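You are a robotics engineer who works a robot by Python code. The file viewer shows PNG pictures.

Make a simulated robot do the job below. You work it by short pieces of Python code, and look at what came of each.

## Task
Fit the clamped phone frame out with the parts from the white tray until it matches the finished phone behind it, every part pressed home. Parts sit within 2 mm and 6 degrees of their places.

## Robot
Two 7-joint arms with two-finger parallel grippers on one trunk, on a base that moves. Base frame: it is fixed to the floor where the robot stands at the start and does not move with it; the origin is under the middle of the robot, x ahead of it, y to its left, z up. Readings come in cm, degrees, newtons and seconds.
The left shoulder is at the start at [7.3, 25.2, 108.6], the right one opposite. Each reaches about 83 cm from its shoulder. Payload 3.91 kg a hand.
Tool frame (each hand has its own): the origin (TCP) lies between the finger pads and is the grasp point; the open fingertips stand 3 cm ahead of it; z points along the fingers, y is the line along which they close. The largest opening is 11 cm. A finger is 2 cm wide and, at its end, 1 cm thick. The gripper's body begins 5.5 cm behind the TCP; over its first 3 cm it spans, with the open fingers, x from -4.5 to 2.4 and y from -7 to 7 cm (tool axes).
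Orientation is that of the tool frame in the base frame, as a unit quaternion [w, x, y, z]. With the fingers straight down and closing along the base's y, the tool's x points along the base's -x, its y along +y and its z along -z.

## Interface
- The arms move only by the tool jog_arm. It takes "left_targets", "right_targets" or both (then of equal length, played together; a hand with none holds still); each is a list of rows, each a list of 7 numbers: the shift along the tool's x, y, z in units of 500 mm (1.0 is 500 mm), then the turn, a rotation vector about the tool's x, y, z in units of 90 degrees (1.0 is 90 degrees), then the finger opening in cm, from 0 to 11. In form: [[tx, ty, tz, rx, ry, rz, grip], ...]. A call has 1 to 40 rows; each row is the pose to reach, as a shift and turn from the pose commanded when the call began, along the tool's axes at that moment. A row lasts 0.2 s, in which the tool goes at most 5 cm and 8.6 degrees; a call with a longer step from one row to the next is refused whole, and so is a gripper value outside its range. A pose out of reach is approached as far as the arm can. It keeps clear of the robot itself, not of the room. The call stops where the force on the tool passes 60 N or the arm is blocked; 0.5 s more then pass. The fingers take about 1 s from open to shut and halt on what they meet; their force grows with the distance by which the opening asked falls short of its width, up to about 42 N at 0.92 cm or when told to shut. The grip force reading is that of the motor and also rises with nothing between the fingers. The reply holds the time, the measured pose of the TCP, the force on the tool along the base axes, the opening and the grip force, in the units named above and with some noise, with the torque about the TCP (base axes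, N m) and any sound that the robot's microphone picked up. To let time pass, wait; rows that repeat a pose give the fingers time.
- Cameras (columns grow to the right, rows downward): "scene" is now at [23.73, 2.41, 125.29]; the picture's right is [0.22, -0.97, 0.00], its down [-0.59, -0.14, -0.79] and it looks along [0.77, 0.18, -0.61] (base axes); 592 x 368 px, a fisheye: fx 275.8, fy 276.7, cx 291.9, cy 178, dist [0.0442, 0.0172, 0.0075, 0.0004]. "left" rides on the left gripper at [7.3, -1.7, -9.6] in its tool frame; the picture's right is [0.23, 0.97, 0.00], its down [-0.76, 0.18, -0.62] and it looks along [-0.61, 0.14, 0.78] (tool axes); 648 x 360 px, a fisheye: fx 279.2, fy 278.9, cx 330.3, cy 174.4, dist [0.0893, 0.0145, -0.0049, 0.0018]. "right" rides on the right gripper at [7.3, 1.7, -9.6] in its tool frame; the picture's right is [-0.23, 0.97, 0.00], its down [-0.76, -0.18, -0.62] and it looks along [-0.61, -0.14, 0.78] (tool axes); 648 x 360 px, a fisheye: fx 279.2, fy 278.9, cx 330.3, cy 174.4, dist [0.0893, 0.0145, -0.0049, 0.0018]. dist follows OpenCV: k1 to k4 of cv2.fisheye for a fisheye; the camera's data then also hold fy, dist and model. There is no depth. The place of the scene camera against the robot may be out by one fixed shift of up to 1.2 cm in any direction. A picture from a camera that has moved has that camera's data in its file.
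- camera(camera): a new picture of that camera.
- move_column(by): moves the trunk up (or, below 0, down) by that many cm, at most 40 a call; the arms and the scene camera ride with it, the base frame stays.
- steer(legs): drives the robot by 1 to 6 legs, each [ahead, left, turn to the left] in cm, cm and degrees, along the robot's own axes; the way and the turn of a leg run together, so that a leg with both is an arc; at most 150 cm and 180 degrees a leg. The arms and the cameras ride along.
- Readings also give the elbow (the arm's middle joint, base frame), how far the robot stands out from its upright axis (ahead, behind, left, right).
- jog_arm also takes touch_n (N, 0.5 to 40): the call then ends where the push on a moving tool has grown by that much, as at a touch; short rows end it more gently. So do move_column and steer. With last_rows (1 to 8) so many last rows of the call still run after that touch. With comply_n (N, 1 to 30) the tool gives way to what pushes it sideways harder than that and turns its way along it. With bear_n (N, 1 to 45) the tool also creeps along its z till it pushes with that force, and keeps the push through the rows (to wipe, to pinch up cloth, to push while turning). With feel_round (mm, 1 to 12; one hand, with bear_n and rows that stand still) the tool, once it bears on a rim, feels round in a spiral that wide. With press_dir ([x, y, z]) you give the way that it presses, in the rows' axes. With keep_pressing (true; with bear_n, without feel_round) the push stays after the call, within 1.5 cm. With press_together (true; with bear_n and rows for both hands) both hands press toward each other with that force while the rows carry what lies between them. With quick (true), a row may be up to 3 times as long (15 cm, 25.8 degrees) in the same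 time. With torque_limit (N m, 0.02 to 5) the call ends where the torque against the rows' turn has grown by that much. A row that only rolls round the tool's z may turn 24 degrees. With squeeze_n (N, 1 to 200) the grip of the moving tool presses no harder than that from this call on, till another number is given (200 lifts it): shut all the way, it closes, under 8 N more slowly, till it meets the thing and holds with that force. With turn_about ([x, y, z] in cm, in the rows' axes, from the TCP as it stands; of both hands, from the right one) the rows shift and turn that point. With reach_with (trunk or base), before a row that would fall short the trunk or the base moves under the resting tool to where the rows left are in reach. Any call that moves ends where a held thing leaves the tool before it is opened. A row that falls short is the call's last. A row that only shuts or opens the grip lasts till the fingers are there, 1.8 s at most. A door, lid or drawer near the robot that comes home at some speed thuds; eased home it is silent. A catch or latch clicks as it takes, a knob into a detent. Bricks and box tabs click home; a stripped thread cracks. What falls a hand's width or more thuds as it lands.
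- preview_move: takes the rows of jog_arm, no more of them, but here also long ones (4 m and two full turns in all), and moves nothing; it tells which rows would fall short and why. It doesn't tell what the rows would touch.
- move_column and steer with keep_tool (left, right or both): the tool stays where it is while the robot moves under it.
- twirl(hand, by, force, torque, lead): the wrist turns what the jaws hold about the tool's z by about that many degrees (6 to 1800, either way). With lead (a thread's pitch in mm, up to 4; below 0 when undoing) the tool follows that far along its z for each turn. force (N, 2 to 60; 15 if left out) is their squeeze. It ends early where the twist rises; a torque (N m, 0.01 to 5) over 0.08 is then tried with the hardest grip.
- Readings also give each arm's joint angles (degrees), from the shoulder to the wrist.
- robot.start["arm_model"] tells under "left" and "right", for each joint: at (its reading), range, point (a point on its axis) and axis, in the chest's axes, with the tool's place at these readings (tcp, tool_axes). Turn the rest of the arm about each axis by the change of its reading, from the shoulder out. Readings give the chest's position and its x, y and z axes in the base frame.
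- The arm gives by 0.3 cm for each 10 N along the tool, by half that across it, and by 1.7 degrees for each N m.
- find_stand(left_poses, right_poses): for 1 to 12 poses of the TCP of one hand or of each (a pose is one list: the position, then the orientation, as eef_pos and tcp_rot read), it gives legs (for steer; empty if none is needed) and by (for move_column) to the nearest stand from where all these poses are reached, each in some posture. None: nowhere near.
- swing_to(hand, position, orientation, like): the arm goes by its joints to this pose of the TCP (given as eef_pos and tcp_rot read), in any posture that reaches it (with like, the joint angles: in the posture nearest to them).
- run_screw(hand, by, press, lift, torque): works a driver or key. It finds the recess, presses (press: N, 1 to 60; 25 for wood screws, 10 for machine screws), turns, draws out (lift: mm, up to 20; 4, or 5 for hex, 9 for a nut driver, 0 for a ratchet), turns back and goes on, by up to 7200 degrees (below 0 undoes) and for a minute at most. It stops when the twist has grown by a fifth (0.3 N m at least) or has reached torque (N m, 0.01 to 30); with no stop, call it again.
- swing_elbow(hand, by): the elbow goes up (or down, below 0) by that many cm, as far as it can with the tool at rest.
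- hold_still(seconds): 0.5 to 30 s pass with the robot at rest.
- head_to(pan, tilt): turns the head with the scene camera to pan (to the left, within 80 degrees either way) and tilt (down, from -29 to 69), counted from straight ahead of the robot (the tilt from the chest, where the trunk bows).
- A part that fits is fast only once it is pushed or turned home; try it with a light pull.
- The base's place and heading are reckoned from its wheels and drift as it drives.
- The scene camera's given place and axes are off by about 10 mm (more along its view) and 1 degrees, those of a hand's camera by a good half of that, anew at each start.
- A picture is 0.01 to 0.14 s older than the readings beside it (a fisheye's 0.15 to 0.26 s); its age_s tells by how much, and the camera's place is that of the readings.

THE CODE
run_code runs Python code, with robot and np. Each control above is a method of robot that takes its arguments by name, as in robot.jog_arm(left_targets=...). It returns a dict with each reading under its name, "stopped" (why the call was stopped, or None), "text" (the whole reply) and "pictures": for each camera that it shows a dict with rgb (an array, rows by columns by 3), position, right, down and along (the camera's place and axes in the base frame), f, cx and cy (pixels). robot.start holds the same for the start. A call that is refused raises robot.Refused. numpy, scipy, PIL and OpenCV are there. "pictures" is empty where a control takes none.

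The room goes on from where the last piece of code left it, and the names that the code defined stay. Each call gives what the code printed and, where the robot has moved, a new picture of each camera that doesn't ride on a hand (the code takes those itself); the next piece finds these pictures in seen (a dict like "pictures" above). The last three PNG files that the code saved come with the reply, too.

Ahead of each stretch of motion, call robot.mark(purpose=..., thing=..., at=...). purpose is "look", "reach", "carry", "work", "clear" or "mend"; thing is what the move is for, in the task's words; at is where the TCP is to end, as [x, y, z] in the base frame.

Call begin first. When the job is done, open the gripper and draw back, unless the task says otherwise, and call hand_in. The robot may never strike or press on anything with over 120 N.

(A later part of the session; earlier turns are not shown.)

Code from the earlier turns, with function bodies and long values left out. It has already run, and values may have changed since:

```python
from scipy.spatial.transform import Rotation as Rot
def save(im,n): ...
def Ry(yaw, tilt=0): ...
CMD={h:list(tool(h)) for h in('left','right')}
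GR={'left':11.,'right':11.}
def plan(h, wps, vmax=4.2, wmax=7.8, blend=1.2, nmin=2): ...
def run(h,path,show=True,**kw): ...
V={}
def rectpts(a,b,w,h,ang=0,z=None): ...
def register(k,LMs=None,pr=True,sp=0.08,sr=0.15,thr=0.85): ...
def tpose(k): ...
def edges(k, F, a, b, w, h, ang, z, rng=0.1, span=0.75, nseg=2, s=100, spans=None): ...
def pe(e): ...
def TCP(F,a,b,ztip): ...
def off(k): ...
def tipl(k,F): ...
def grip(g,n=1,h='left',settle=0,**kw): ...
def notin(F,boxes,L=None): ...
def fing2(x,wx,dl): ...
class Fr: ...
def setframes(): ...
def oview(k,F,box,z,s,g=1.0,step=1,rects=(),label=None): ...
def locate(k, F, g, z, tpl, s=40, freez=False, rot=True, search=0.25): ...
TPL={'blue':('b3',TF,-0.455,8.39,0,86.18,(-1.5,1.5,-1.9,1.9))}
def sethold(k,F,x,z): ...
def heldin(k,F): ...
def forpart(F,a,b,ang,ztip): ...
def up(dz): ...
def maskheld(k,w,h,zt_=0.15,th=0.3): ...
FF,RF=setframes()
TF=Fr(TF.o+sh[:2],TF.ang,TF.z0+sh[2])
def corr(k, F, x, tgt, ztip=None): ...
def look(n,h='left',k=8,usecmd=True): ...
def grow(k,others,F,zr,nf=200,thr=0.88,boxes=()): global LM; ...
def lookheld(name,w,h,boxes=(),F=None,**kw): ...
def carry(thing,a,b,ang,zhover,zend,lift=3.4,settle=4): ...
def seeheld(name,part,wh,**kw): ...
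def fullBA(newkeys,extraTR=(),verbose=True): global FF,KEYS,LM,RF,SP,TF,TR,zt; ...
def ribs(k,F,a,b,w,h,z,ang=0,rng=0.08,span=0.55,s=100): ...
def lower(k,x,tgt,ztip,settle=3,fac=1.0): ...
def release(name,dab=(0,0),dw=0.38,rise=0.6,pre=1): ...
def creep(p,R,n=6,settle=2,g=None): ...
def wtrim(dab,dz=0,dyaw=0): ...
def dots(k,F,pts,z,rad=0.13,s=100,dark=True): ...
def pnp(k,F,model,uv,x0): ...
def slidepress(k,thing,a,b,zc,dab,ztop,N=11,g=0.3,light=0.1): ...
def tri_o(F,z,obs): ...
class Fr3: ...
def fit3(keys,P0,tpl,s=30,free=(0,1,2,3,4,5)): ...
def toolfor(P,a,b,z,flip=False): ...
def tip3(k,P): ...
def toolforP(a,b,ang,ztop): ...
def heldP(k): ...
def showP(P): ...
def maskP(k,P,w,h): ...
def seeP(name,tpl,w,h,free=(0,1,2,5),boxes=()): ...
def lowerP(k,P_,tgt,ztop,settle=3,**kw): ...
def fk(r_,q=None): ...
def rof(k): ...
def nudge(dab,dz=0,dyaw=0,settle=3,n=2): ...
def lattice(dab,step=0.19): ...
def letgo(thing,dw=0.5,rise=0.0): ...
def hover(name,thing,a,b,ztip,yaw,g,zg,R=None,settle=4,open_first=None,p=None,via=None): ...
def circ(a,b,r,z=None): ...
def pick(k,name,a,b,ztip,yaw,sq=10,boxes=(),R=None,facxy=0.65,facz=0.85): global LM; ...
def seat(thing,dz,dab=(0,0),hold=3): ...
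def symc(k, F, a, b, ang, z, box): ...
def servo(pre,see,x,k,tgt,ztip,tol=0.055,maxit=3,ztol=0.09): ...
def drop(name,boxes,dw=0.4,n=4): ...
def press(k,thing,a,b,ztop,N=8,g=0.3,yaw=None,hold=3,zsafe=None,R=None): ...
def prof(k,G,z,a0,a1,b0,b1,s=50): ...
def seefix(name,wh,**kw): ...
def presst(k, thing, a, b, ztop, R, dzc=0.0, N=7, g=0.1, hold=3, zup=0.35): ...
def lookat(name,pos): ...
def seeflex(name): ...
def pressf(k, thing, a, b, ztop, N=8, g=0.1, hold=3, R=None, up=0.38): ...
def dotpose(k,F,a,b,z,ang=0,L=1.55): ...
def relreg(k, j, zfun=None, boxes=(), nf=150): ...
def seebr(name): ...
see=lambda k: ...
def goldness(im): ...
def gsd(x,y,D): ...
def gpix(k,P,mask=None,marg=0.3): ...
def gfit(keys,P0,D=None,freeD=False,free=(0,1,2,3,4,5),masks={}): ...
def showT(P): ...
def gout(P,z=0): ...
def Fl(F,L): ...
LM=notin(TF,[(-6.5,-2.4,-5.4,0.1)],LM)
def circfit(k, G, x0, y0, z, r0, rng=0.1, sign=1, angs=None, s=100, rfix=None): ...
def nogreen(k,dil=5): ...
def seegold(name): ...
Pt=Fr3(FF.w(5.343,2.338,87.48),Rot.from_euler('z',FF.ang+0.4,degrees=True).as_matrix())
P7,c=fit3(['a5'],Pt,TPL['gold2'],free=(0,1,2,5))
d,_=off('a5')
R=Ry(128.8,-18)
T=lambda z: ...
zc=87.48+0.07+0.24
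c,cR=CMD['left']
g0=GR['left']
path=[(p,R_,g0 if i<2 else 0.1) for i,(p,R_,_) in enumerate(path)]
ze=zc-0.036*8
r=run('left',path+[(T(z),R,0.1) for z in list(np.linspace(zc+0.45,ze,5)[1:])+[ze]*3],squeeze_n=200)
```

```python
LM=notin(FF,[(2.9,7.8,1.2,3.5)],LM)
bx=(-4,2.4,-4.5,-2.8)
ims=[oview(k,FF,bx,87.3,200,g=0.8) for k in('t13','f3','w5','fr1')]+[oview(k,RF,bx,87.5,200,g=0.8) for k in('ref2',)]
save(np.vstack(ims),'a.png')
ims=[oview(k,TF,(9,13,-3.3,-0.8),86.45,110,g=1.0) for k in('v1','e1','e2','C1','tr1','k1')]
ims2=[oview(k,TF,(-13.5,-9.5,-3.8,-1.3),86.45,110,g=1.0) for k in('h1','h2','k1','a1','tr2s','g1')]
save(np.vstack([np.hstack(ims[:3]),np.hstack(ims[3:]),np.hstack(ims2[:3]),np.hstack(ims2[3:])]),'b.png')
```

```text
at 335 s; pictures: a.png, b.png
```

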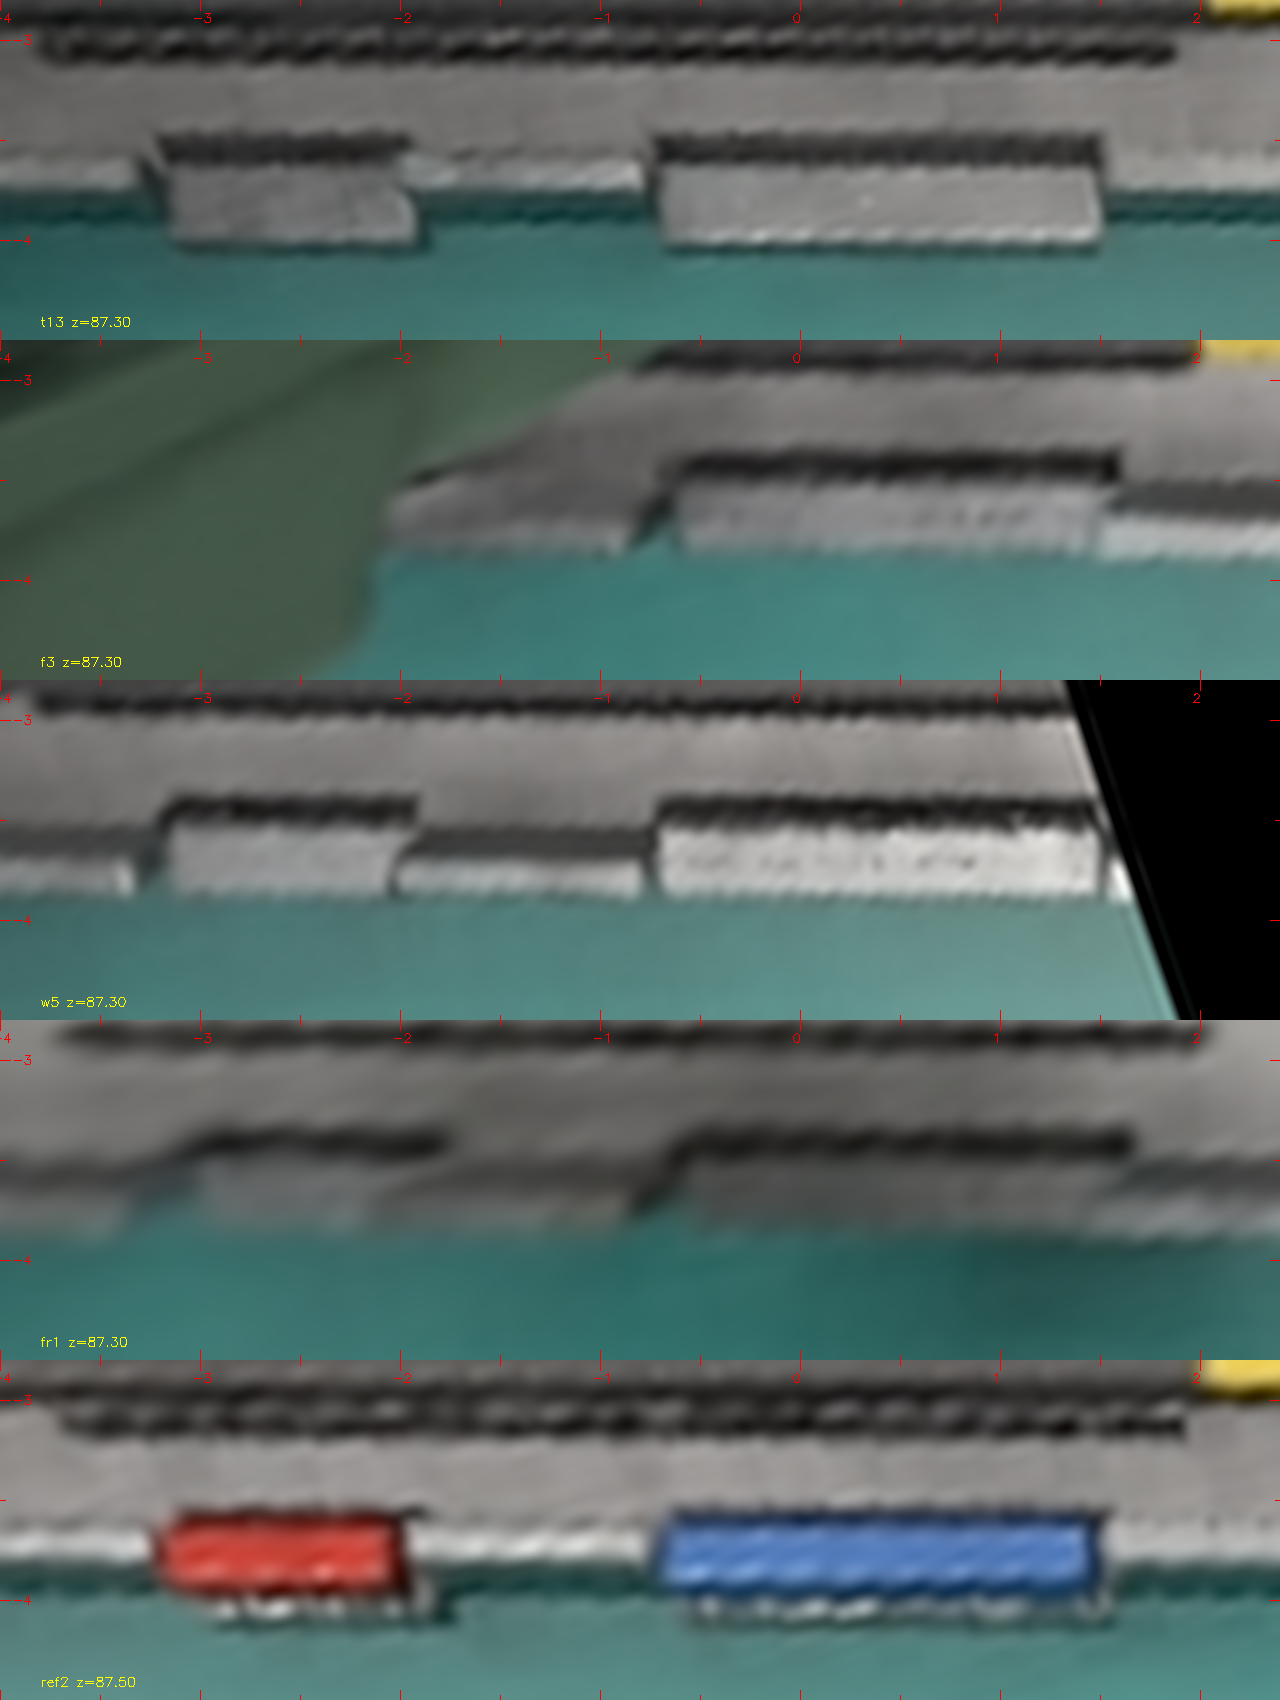

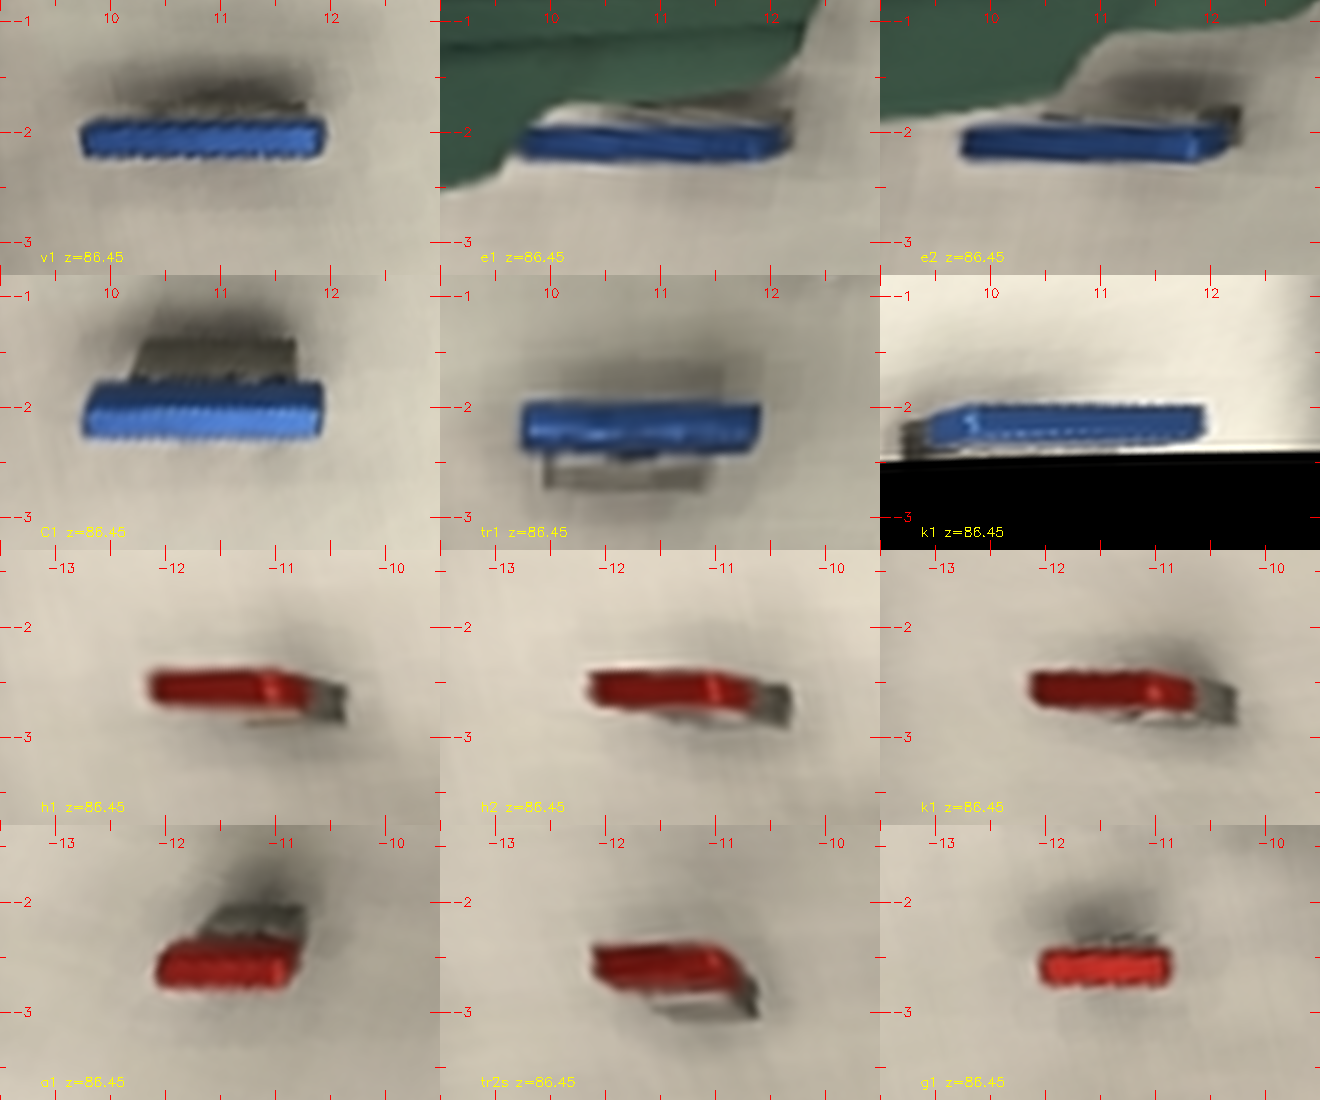

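```python
r=hover('u1','blue button',10.84-0.03,-2.09+0.1,87.1,130,1.1,86.38)
grow('u1',['v1','v2','e1','e2','q1','C1','tr1'],TF,(85.2,86.7),boxes=[(9.4,12.3,-2.6,-1.6)]);register('u1');print(tipl('u1',TF))
pe(edges('u1',TF,10.84,-2.09,2.2,0.3,0,86.47,rng=0.1))
save(oview('u1',TF,(8,14,-4.5,0.5),86.47,180,g=0.9,rects=[(10.84,-2.09,2.2,0.3,0)]),'a.png')
```

```text
t=337.9 cmd [71.59 25.07 90.26] 130.0 cam [71.14 25.1  90.2 ] 130.21 [-0.01  0.15] meas [71.39, 24.91, 90.35] F [-0.9, 1.0, -0.3] w 1.09 0.1
    ["left joints allow a turn about the tool's z of: [150.0, -190.0]"]
[121.1, 38.4, -94.0, 93.3, -89.1, 86.9, -21.1]
u1: n=11 med=0.53 bad=3 tool [71.577 25.026 90.256] 129.9 tilt [-0.08 -0.02] | vis-cmd [-0.01  -0.044 -0.005] vis-cam [-0.01  -0.044 -0.005] tip-cmd [-0.015 -0.045 -0.005]
(array([10.835, -2.03 , 87.095]), np.float64(89.9))
grown 9
u1: n=13 med=0.50 bad=5 tool [71.584 25.041 90.244] 129.92 tilt [-0.12 -0.07] | vis-cmd [-0.004 -0.028 -0.017] vis-cam [-0.004 -0.028 -0.017] tip-cmd [-0.01  -0.032 -0.017]
(array([10.828, -2.018, 87.083]), np.float64(89.92))
L: -0.080(5) -0.070(14)  R: +0.091(6) +0.029(3)  B: -0.102(13) -0.096(12)  T: +0.100(6) +0.100(8)
at 338 s; pictures: scene, a.png
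```

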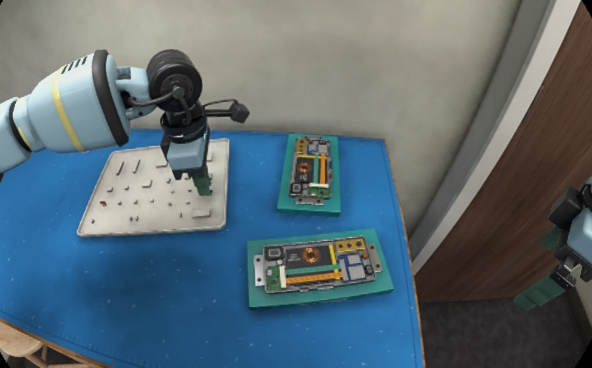

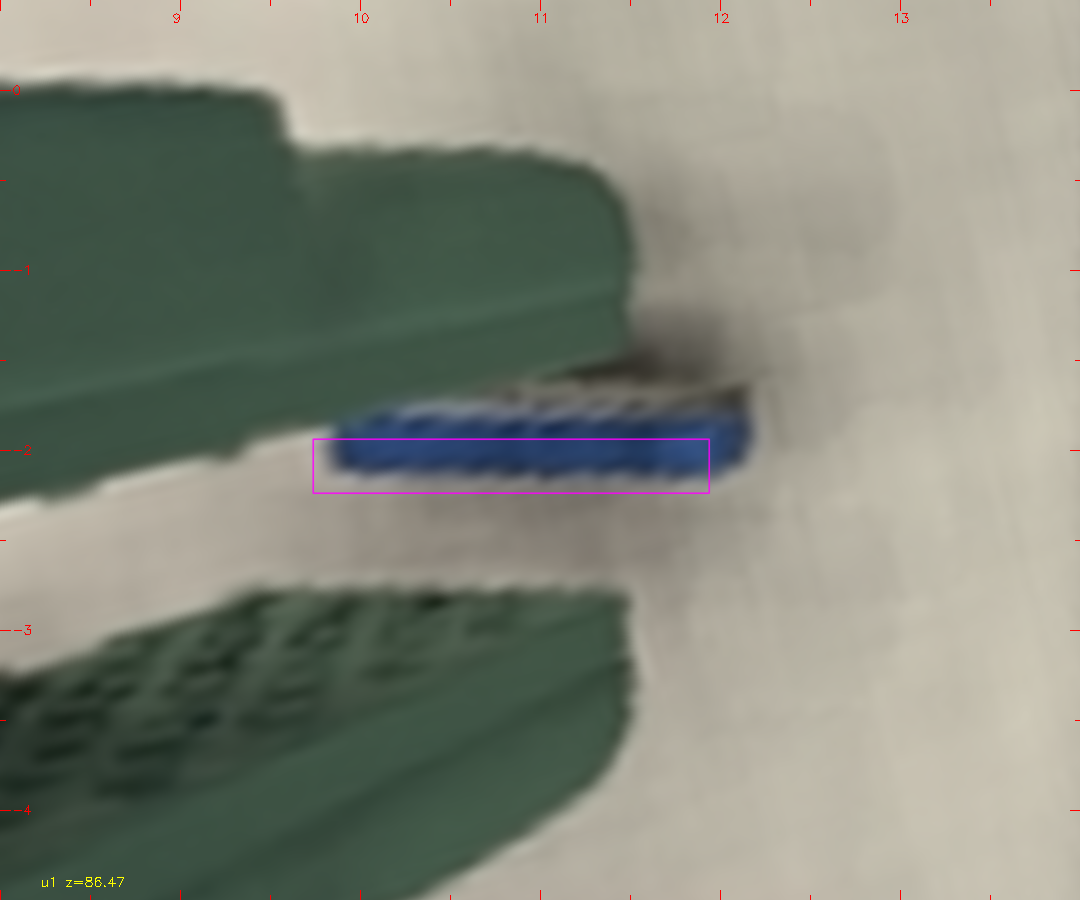

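```python
r=pick('u1','u2',10.90,-1.99,86.43,130,sq=10,boxes=[(9.4,12.3,-2.6,-1.6)],facz=0,facxy=1.0)
save(oview('u2',TF,(8,14,-4.5,0.5),86.46,180,g=0.8,rects=[(10.92,-1.99,2.2,0.3,0)]),'a.png')
```

```text
t=339.8 cmd [71.66 25.03 89.59] 130.0 cam [71.48 24.95 89.61] 130.19 [0.02 0.11] meas [71.47, 25.05, 89.47] F [0.3, -0.7, -0.3] w 0.29 10.3
    ["left joints allow a turn about the tool's z of: [150.0, -190.0]"]
u2: n=10 med=0.31 bad=2 tool [71.716 25.05  89.57 ] 129.51 tilt [ 0.02 -0.12] | vis-cmd [ 0.061  0.018 -0.021] vis-cam [ 0.061  0.018 -0.021] tip-cmd [ 0.062  0.012 -0.021]
(array([10.912, -1.907, 86.409]), np.float64(89.51))
at 340 s; pictures: scene, a.png
```

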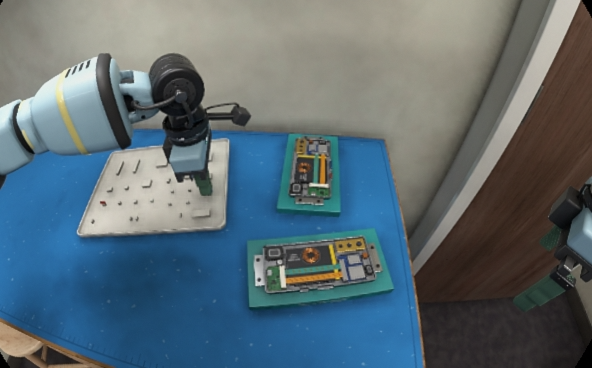

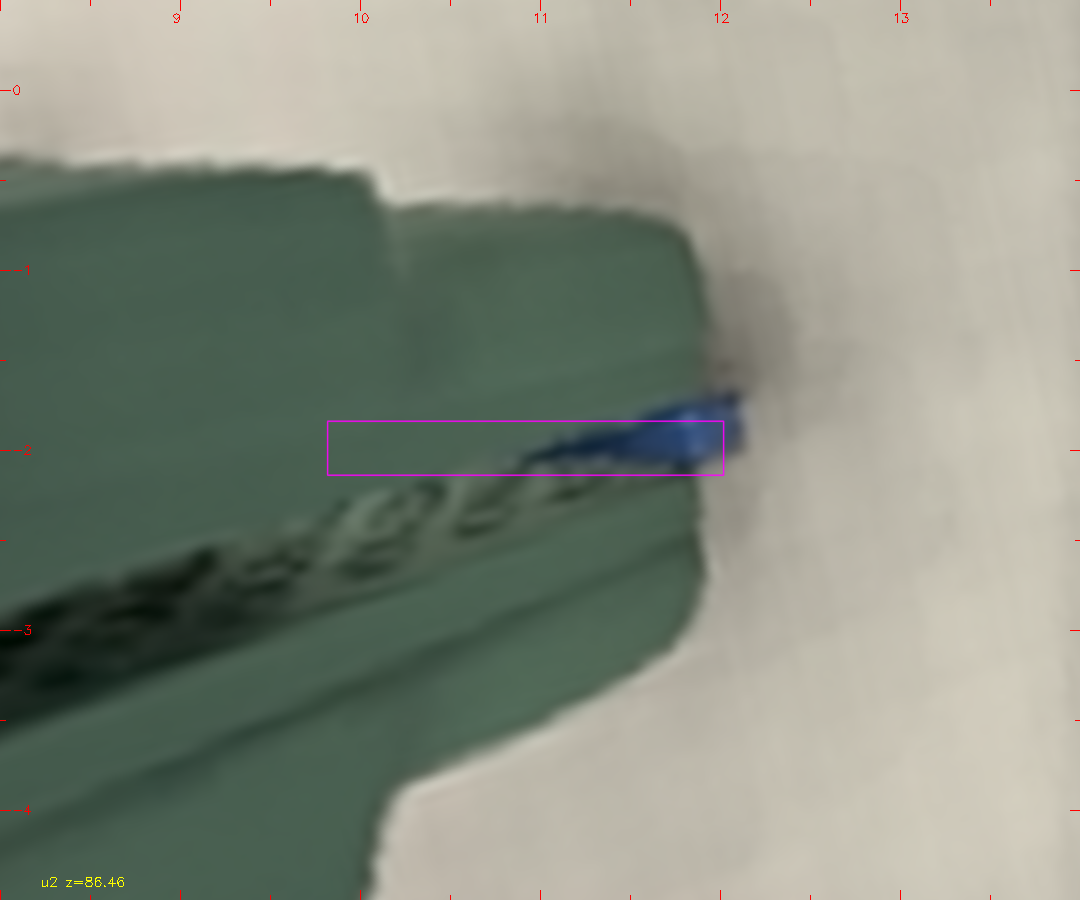

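```python
l,ya=tipl('u2',TF);sethold('u2',TF,(10.86,l[1],ya-90),86.46)
r=carry('blue button',0.39,-3.75,0,88.02,87.45)
x=seefix('u3',(2.4,0.6))
def showbtn(k,x,L,a0):
    return oview(k,FF,(a0-2.2,a0+2.8,-5,-2.3),87.5,260,g=0.8,rects=[(a0,-3.725,L+0.1,0.15,0),rectpts(x[0],x[1],L,0.3,x[2],x[3]),rectpts(x[0],x[1],L,0.3,x[2],x[3]-0.4)])
save(showbtn('u3',x,2.19,0.39),'a.png')
```

```text
in hand [-0.052  0.     2.949] -180.0
t=342.7 cmd [67.14 -2.32 91.22] 128.8 cam [67.16 -2.36 91.33] 128.74 [ 0.04 -0.03] meas [67.23, -2.45, 91.36] F [0.0, 0.6, -0.9] w 0.3 10.1
    ["left joints allow a turn about the tool's z of: [190.0, -150.0]"]
[123.5, 10.4, -92.9, 107.9, -87.1, 86.7, 20.0]
u3: n=42 med=0.21 bad=4 tool [67.28  -2.422 91.305] 128.87 tilt [0.07 0.02] | vis-cmd [ 0.138 -0.1    0.085] vis-cam [ 0.138 -0.1    0.085] tip-cmd [ 0.142 -0.099  0.085]
tips (array([ 0.609, -3.701, 88.105]), np.float64(90.06)) part [ 0.556 -3.702 88.156] 0.06
at 343 s; pictures: scene, a.png
```

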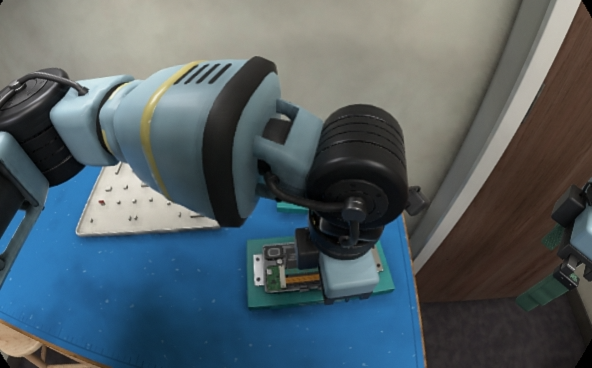

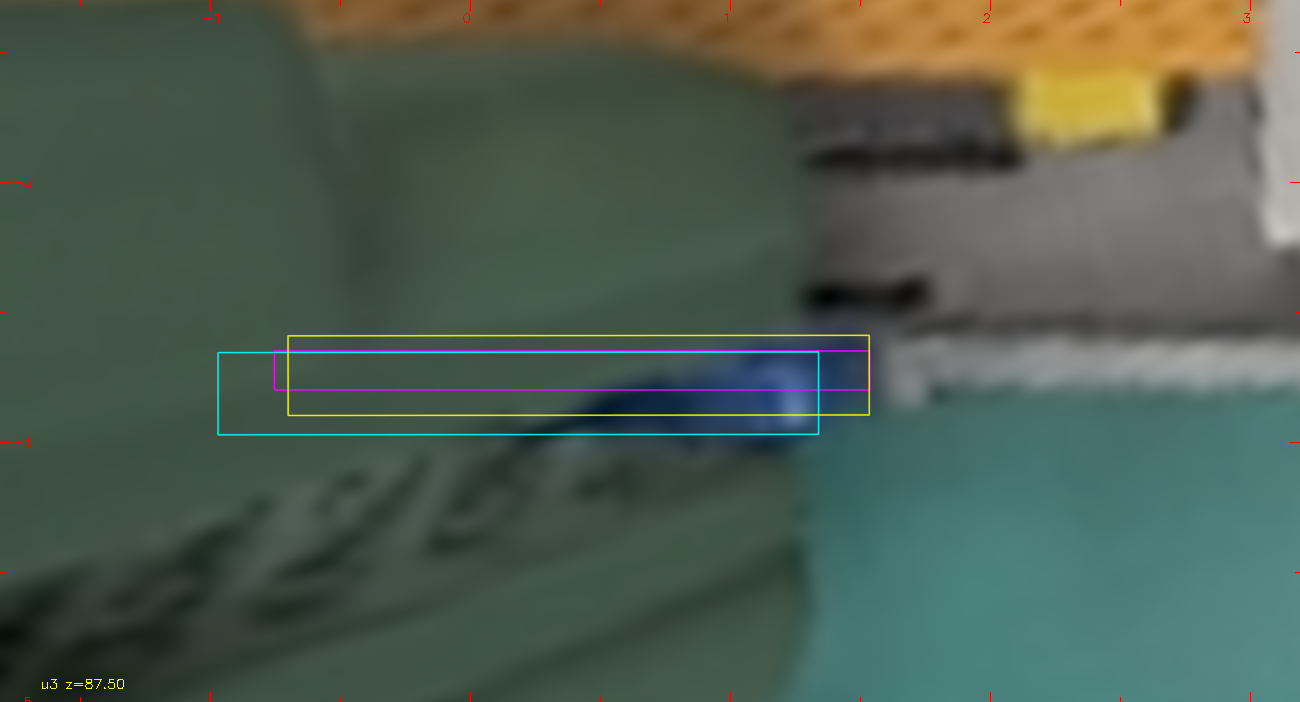

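```python
see=lambda k:seefix(k,(2.4,0.6))
x,k=servo('u4',see,x,'u3',(0.385,-3.75,0),87.95,tol=0.045)
save(showbtn(k,x,2.19,0.39),'a.png')
```

```text
lattice (1, 2) gives [-0.136 -0.085] wanted [-0.171 -0.048]
t=343.8 cmd [67.   -2.28 91.06] 128.8 cam [67.1  -2.32 91.04] 128.84 [ 0.17 -0.04] meas [67.06, -2.23, 91.15] F [-0.1, 0.0, 0.9] w 0.3 10.1
    ["left joints allow a turn about the tool's z of: [190.0, -150.0]"]
u40: n=31 med=0.23 bad=2 tool [67.162 -2.36  91.092] 128.88 tilt [ 0.06 -0.02] | vis-cmd [ 0.164 -0.079  0.028] vis-cam [ 0.164 -0.079  0.028] tip-cmd [ 0.167 -0.08   0.028]
tips (array([ 0.487, -3.756, 87.893]), np.float64(90.07)) part [ 0.435 -3.756 87.944] 0.07
lattice (0, 0) gives [0. 0.] wanted [-0.05   0.006]
at 344 s; pictures: scene, a.png
```

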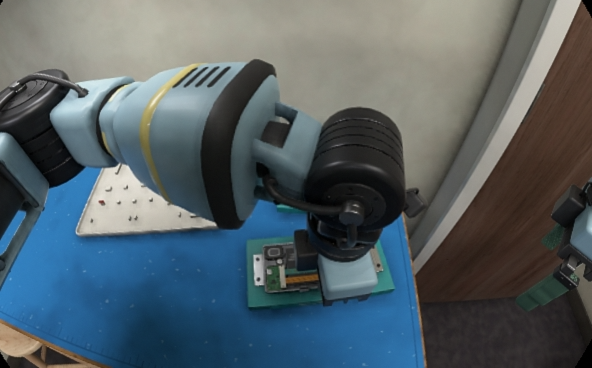

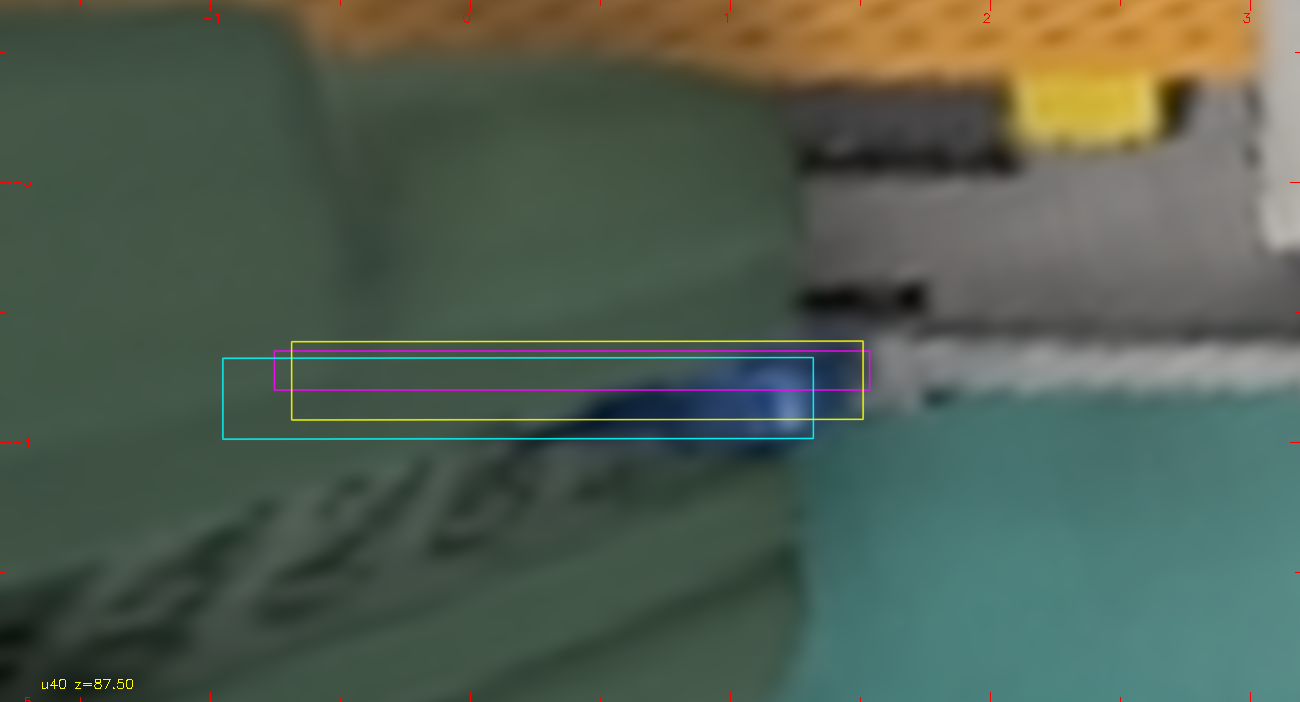

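```python
r=nudge((-0.055,0.0),-0.22,0,n=3);print(r.get('left_mean force'))
x=see('u5')
save(showbtn('u5',x,2.19,0.39),'a.png')
```

```text
t=345.1 cmd [66.96 -2.24 90.84] 128.8 cam [66.87 -2.24 90.82] 128.77 [0.   0.01] meas [66.88, -2.4, 90.97] F [1.6, -0.4, 0.2] w 0.3 9.9
    ["left joints allow a turn about the tool's z of: [190.0, -150.0]"]
[0.45, -0.06, 0.08]
u5: n=31 med=0.28 bad=4 tool [67.116 -2.268 90.792] 128.91 tilt [ 0.06 -0.06] | vis-cmd [ 0.153 -0.03  -0.053] vis-cam [ 0.153 -0.03  -0.053] tip-cmd [ 0.156 -0.033 -0.053]
tips (array([ 0.388, -3.736, 87.592]), np.float64(90.1)) part [ 0.336 -3.736 87.643] 0.1
at 345 s; pictures: scene, a.png
```

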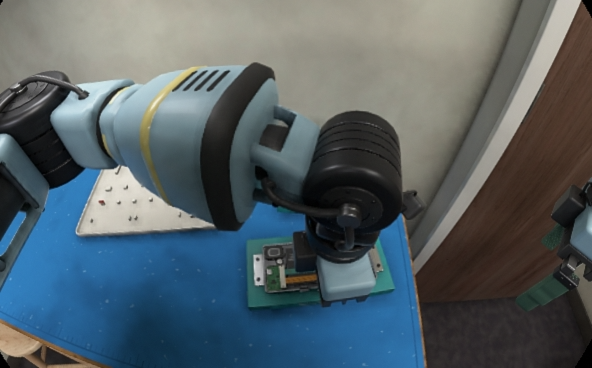

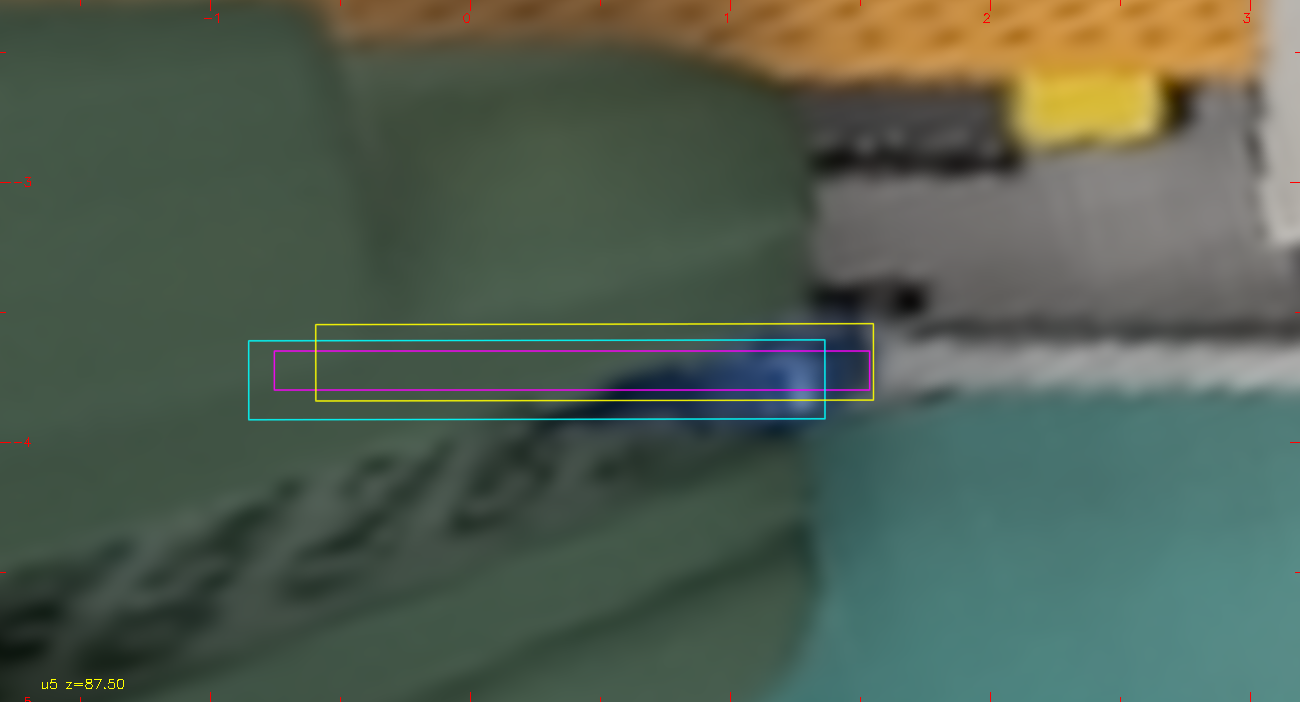

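```python
r=seat('blue button',-0.33,dab=(0.01,0.0))
x=see('u6');print(r['left_moment'])
save(showbtn('u6',x,2.19,0.39),'a.png')
```

```text
t=346.4 cmd [66.97 -2.25 90.51] 128.8 cam [66.8  -2.28 90.62] 128.86 [ 0.21 -0.05] meas [66.83, -2.27, 90.64] F [-1.2, 0.6, 6.0] w 0.3 10.2
    ["left joints allow a turn about the tool's z of: [190.0, -150.0]"]
mean force [-0.16, 0.43, 5.26]
u6: n=28 med=0.24 bad=3 tool [67.061 -2.338 90.613] 128.93 tilt [0.09 0.06] | vis-cmd [ 0.091 -0.093  0.098] vis-cam [ 0.091 -0.093  0.098] tip-cmd [ 0.096 -0.09   0.098]
tips (array([ 0.405, -3.817, 87.413]), np.float64(90.12)) part [ 0.352 -3.818 87.464] 0.12
[0.0, -0.03, -0.03]
at 346 s; pictures: scene, a.png
```

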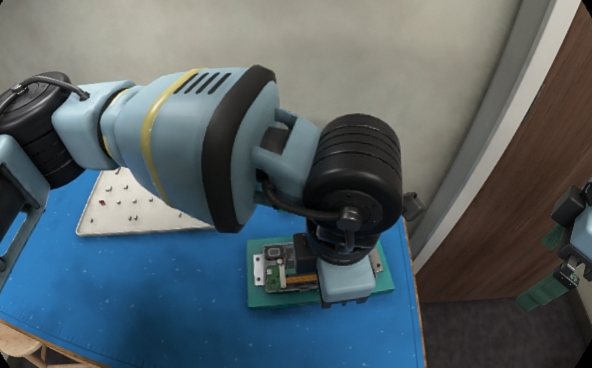

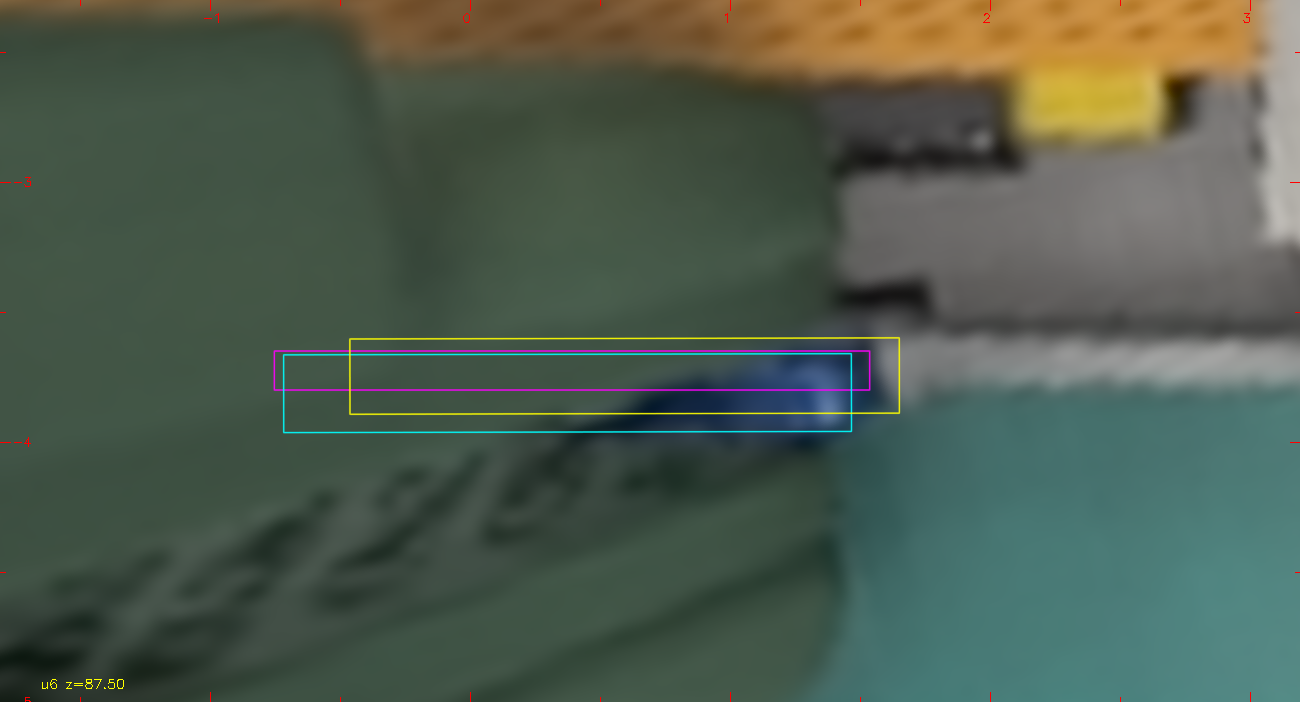

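```python
c,cR=CMD['left'];p=c+np.r_[FF.M@np.array([0.0,0.05]),0.17]
r=run('left',[(c+[0,0,0.1],cR,0)]+[(p,cR,0)]*4);print(r.get('left_mean force'))
x=see('u7')
```

```text
t=347.5 cmd [67.01 -2.21 90.68] 128.8 cam [66.81 -2.28 90.64] 128.87 [ 0.1  -0.14] meas [66.84, -2.27, 90.64] F [0.1, 0.5, -0.5] w 0.3 9.7
    ["left joints allow a turn about the tool's z of: [190.0, -150.0]"]
[0.05, -0.02, 0.28]
u7: n=28 med=0.28 bad=4 tool [67.058 -2.343 90.631] 128.93 tilt [-0.01 -0.07] | vis-cmd [ 0.05  -0.129 -0.054] vis-cam [ 0.05  -0.129 -0.054] tip-cmd [ 0.049 -0.133 -0.054]
tips (array([ 0.409, -3.831, 87.431]), np.float64(90.12)) part [ 0.356 -3.832 87.482] 0.12
at 348 s; pictures: scene
```

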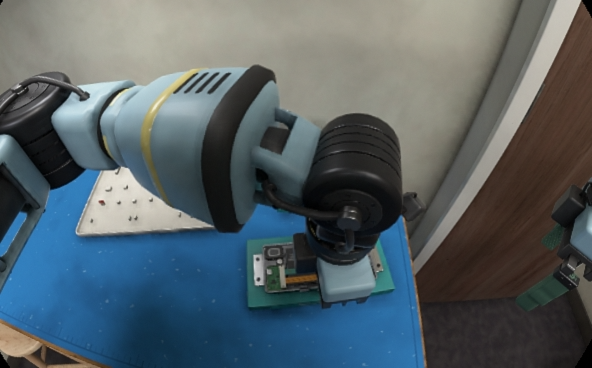

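```python
r=nudge((0.01,0.075),0.04,0);print(r.get('left_mean force'))
x=see('u8')
```

```text
t=348.6 cmd [67.07 -2.18 90.72] 128.8 cam [66.94 -2.36 90.69] 128.83 [-0.03 -0.06] meas [66.96, -2.15, 90.63] F [-1.1, -0.7, -0.1] w 0.29 10.3
    ["left joints allow a turn about the tool's z of: [190.0, -150.0]"]
[-1.15, -0.58, -0.13]
u8: n=28 med=0.29 bad=3 tool [67.113 -2.311 90.647] 128.93 tilt [-0.08 -0.12] | vis-cmd [ 0.04  -0.136 -0.078] vis-cam [ 0.04  -0.136 -0.078] tip-cmd [ 0.035 -0.143 -0.078]
tips (array([ 0.418, -3.773, 87.447]), np.float64(90.13)) part [ 0.366 -3.773 87.498] 0.12
at 349 s; pictures: scene
```

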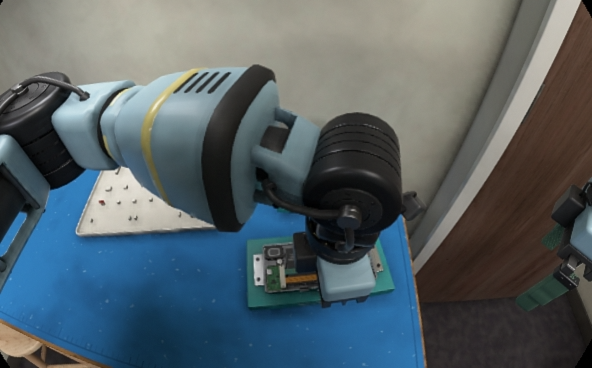

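```python
c,cR=CMD['left'];p=c+[0,0,0.1]
r=run('left',[(p,cR,0)]*4);print(r.get('left_mean force'))
x=see('u9')
if abs(x[1]+3.75)<0.05 and 87.5<tipl('u9',FF)[0][2]<87.63:
    r=drop('u10',[(-1,1.8,-4.1,-3.4)],dw=0.4)
    save(showbtn('u10',np.array([0.39,-3.75,0,87.43]),2.19,0.39),'a.png')
```

```text
t=349.5 cmd [67.07 -2.18 90.82] 128.8 cam [66.85 -2.17 90.83] 128.89 [0.07 0.01] meas [67.01, -2.24, 90.87] F [0.3, 0.4, 0.0] w 0.3 10.1
    ["left joints allow a turn about the tool's z of: [190.0, -150.0]"]
[-0.32, 0.07, -0.34]
u9: n=31 med=0.28 bad=4 tool [67.122 -2.294 90.838] 128.95 tilt [ 0.01 -0.05] | vis-cmd [ 0.049 -0.119  0.013] vis-cam [ 0.049 -0.119  0.013] tip-cmd [ 0.049 -0.121  0.013]
tips (array([ 0.41 , -3.749, 87.638]), np.float64(90.14)) part [ 0.358 -3.749 87.689] 0.14
at 350 s; pictures: scene
```

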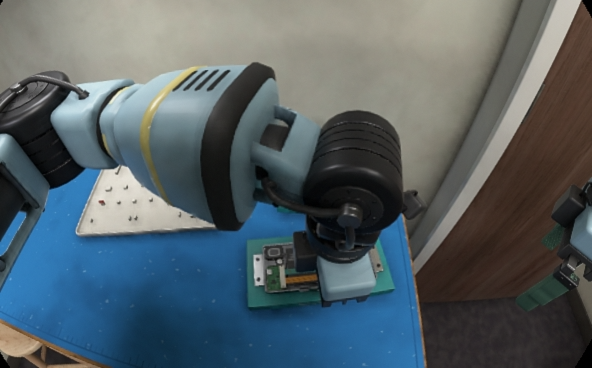

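```python
c,cR=CMD['left'];p=c+[0,0,-0.08]
r=run('left',[(p,cR,0)]*4);print(r.get('left_mean force'))
x=see('u9b')
if abs(x[1]+3.75)<0.05 and 87.49<tipl('u9b',FF)[0][2]<87.66:
    r=drop('u10',[(-1,1.8,-4.1,-3.4)],dw=0.4)
    save(showbtn('u10',np.array([0.39,-3.75,0,87.43]),2.19,0.39),'a.png')
```

```text
t=350.4 cmd [67.07 -2.18 90.74] 128.8 cam [66.83 -2.2  90.66] 128.78 [ 0.06 -0.12] meas [67.04, -2.2, 90.83] F [-0.5, -0.7, 0.7] w 0.3 10.0
    ["left joints allow a turn about the tool's z of: [190.0, -150.0]"]
[0.37, -0.73, 0.24]
u9b: n=30 med=0.32 bad=4 tool [67.109 -2.268 90.716] 128.96 tilt [ 0.01 -0.09] | vis-cmd [ 0.036 -0.093 -0.029] vis-cam [ 0.036 -0.093 -0.029] tip-cmd [ 0.036 -0.098 -0.029]
tips (array([ 0.384, -3.744, 87.516]), np.float64(90.16)) part [ 0.331 -3.745 87.567] 0.15
t=351.8 cmd [67.07 -2.18 90.74] 128.8 cam [66.83 -2.19 90.67] 128.79 [ 0.06 -0.12] meas [67.04, -2.19, 90.84] F [0.6, -0.4, 0.1] w 0.87 0.1
    ["left joints allow a turn about the tool's z of: [190.0, -150.0]"]
u10: n=30 med=0.32 bad=4 tool [67.117 -2.266 90.712] 128.97 tilt [-0.01 -0.08] | vis-cmd [ 0.044 -0.09  -0.033] vis-cam [ 0.044 -0.09  -0.033] tip-cmd [ 0.043 -0.095 -0.033]
(array([ 0.386, -3.737, 87.512]), np.float64(90.16))
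at 352 s; pictures: scene, a.png
```

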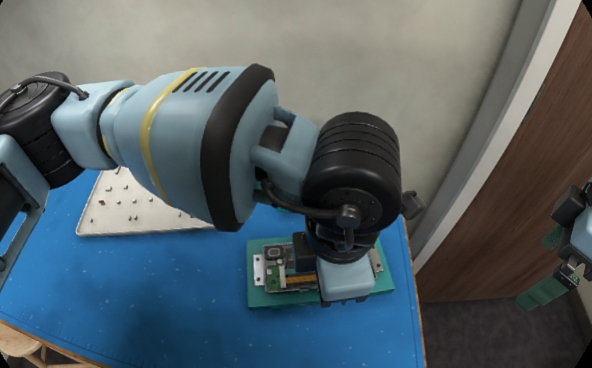

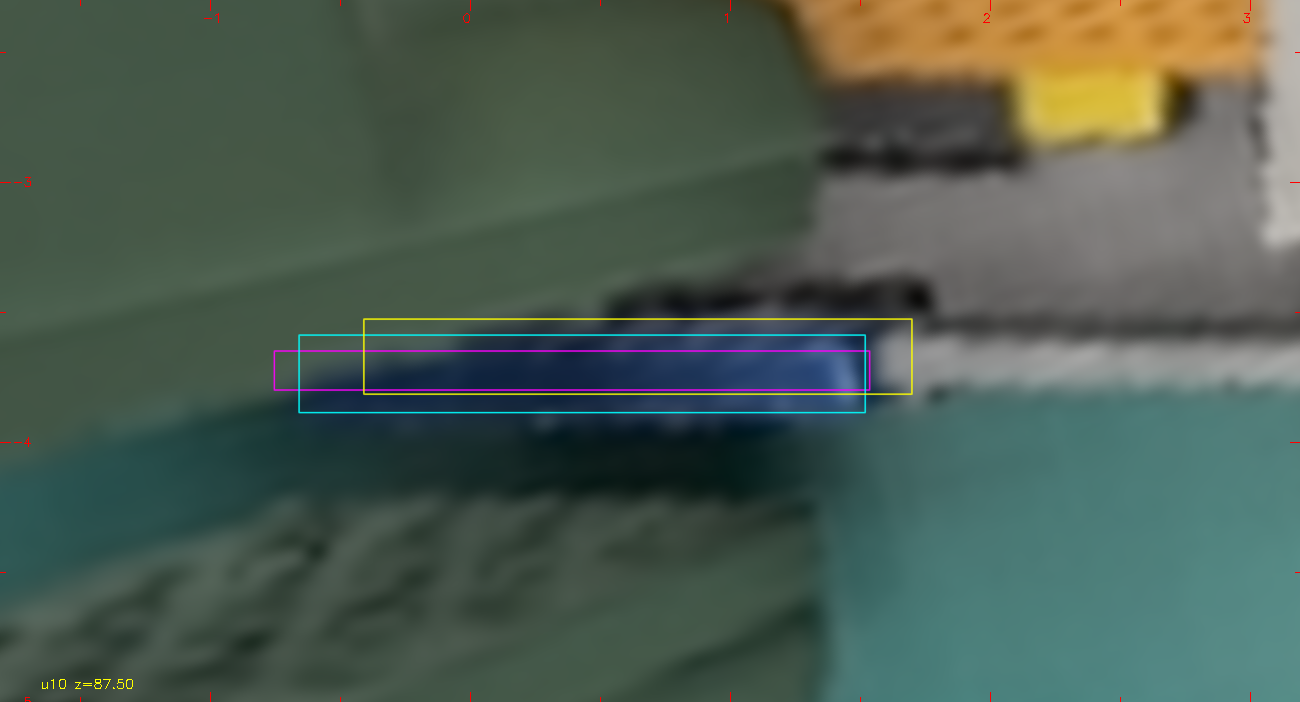

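```python
r=pressf('u10','blue button',0.39,-4.15,87.43,N=7,g=0.1,up=0.42)
```

```text
t=353.9 cmd [66.75 -2.44 90.48] 128.8 cam [66.72 -2.47 90.67] 128.8 [ 0.16 -0.02] meas [66.65, -2.46, 90.87] F [-0.9, 0.4, 9.5] w 0.01 32.6
    ["left joints allow a turn about the tool's z of: [190.0, -150.0]", 'heard: snap']
mean force [-0.9, 0.86, 8.95] [0.05, 0.02, 0.01]
at 354 s; pictures: scene
```

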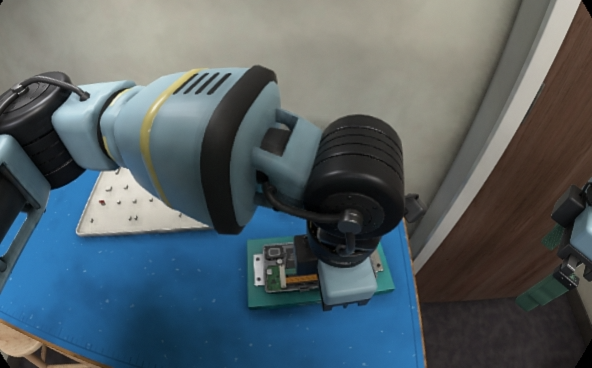

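```python
LM=notin(FF,[(-1,1.8,-4.1,-3.4)],LM)
r=hover('r1','red button',-11.53-0.45-0.05,-2.57+0.2,87.05,130,1.1,86.42)
grow('r1',['h1','h2','o1','o2','k1','a1','g1'],TF,(85.2,86.7),boxes=[(-12.4,-10.6,-3.1,-2.1)]);register('r1');print(tipl('r1',TF))
save(np.hstack([oview(k,TF,(-13.2,-10,-4,-1),86.5,150,g=0.9,rects=[(-11.5,-2.57,1.2,0.3,0)]) for k in('r1','g1','k1')]),'a.png')
```

```text
t=357.6 cmd [56.62 42.32 90.21] 130.0 cam [56.49 42.16 90.3 ] 129.87 [ 0.33 -0.07] meas [56.39, 42.23, 90.4] F [-0.3, -0.5, -0.4] w 1.1 0.0
    ["left joints allow a turn about the tool's z of: [120.0, -210.0]"]
[119.8, 69.7, -92.4, 100.5, -90.2, 87.7, -45.4]
r1: n=7 med=0.49 bad=3 tool [56.538 42.152 90.254] 129.98 tilt [0.07 0.06] | vis-cmd [-0.077 -0.169  0.043] vis-cam [-0.077 -0.169  0.043] tip-cmd [-0.074 -0.166  0.043]
(array([-11.95 ,  -2.533,  87.093]), np.float64(89.98))
grown 15
r1: n=18 med=0.42 bad=4 tool [56.526 42.151 90.228] 129.99 tilt [0.11 0.1 ] | vis-cmd [-0.089 -0.17   0.017] vis-cam [-0.089 -0.17   0.017] tip-cmd [-0.084 -0.165  0.017]
(array([-11.958,  -2.54 ,  87.067]), np.float64(89.99))
at 358 s; pictures: scene, a.png
```

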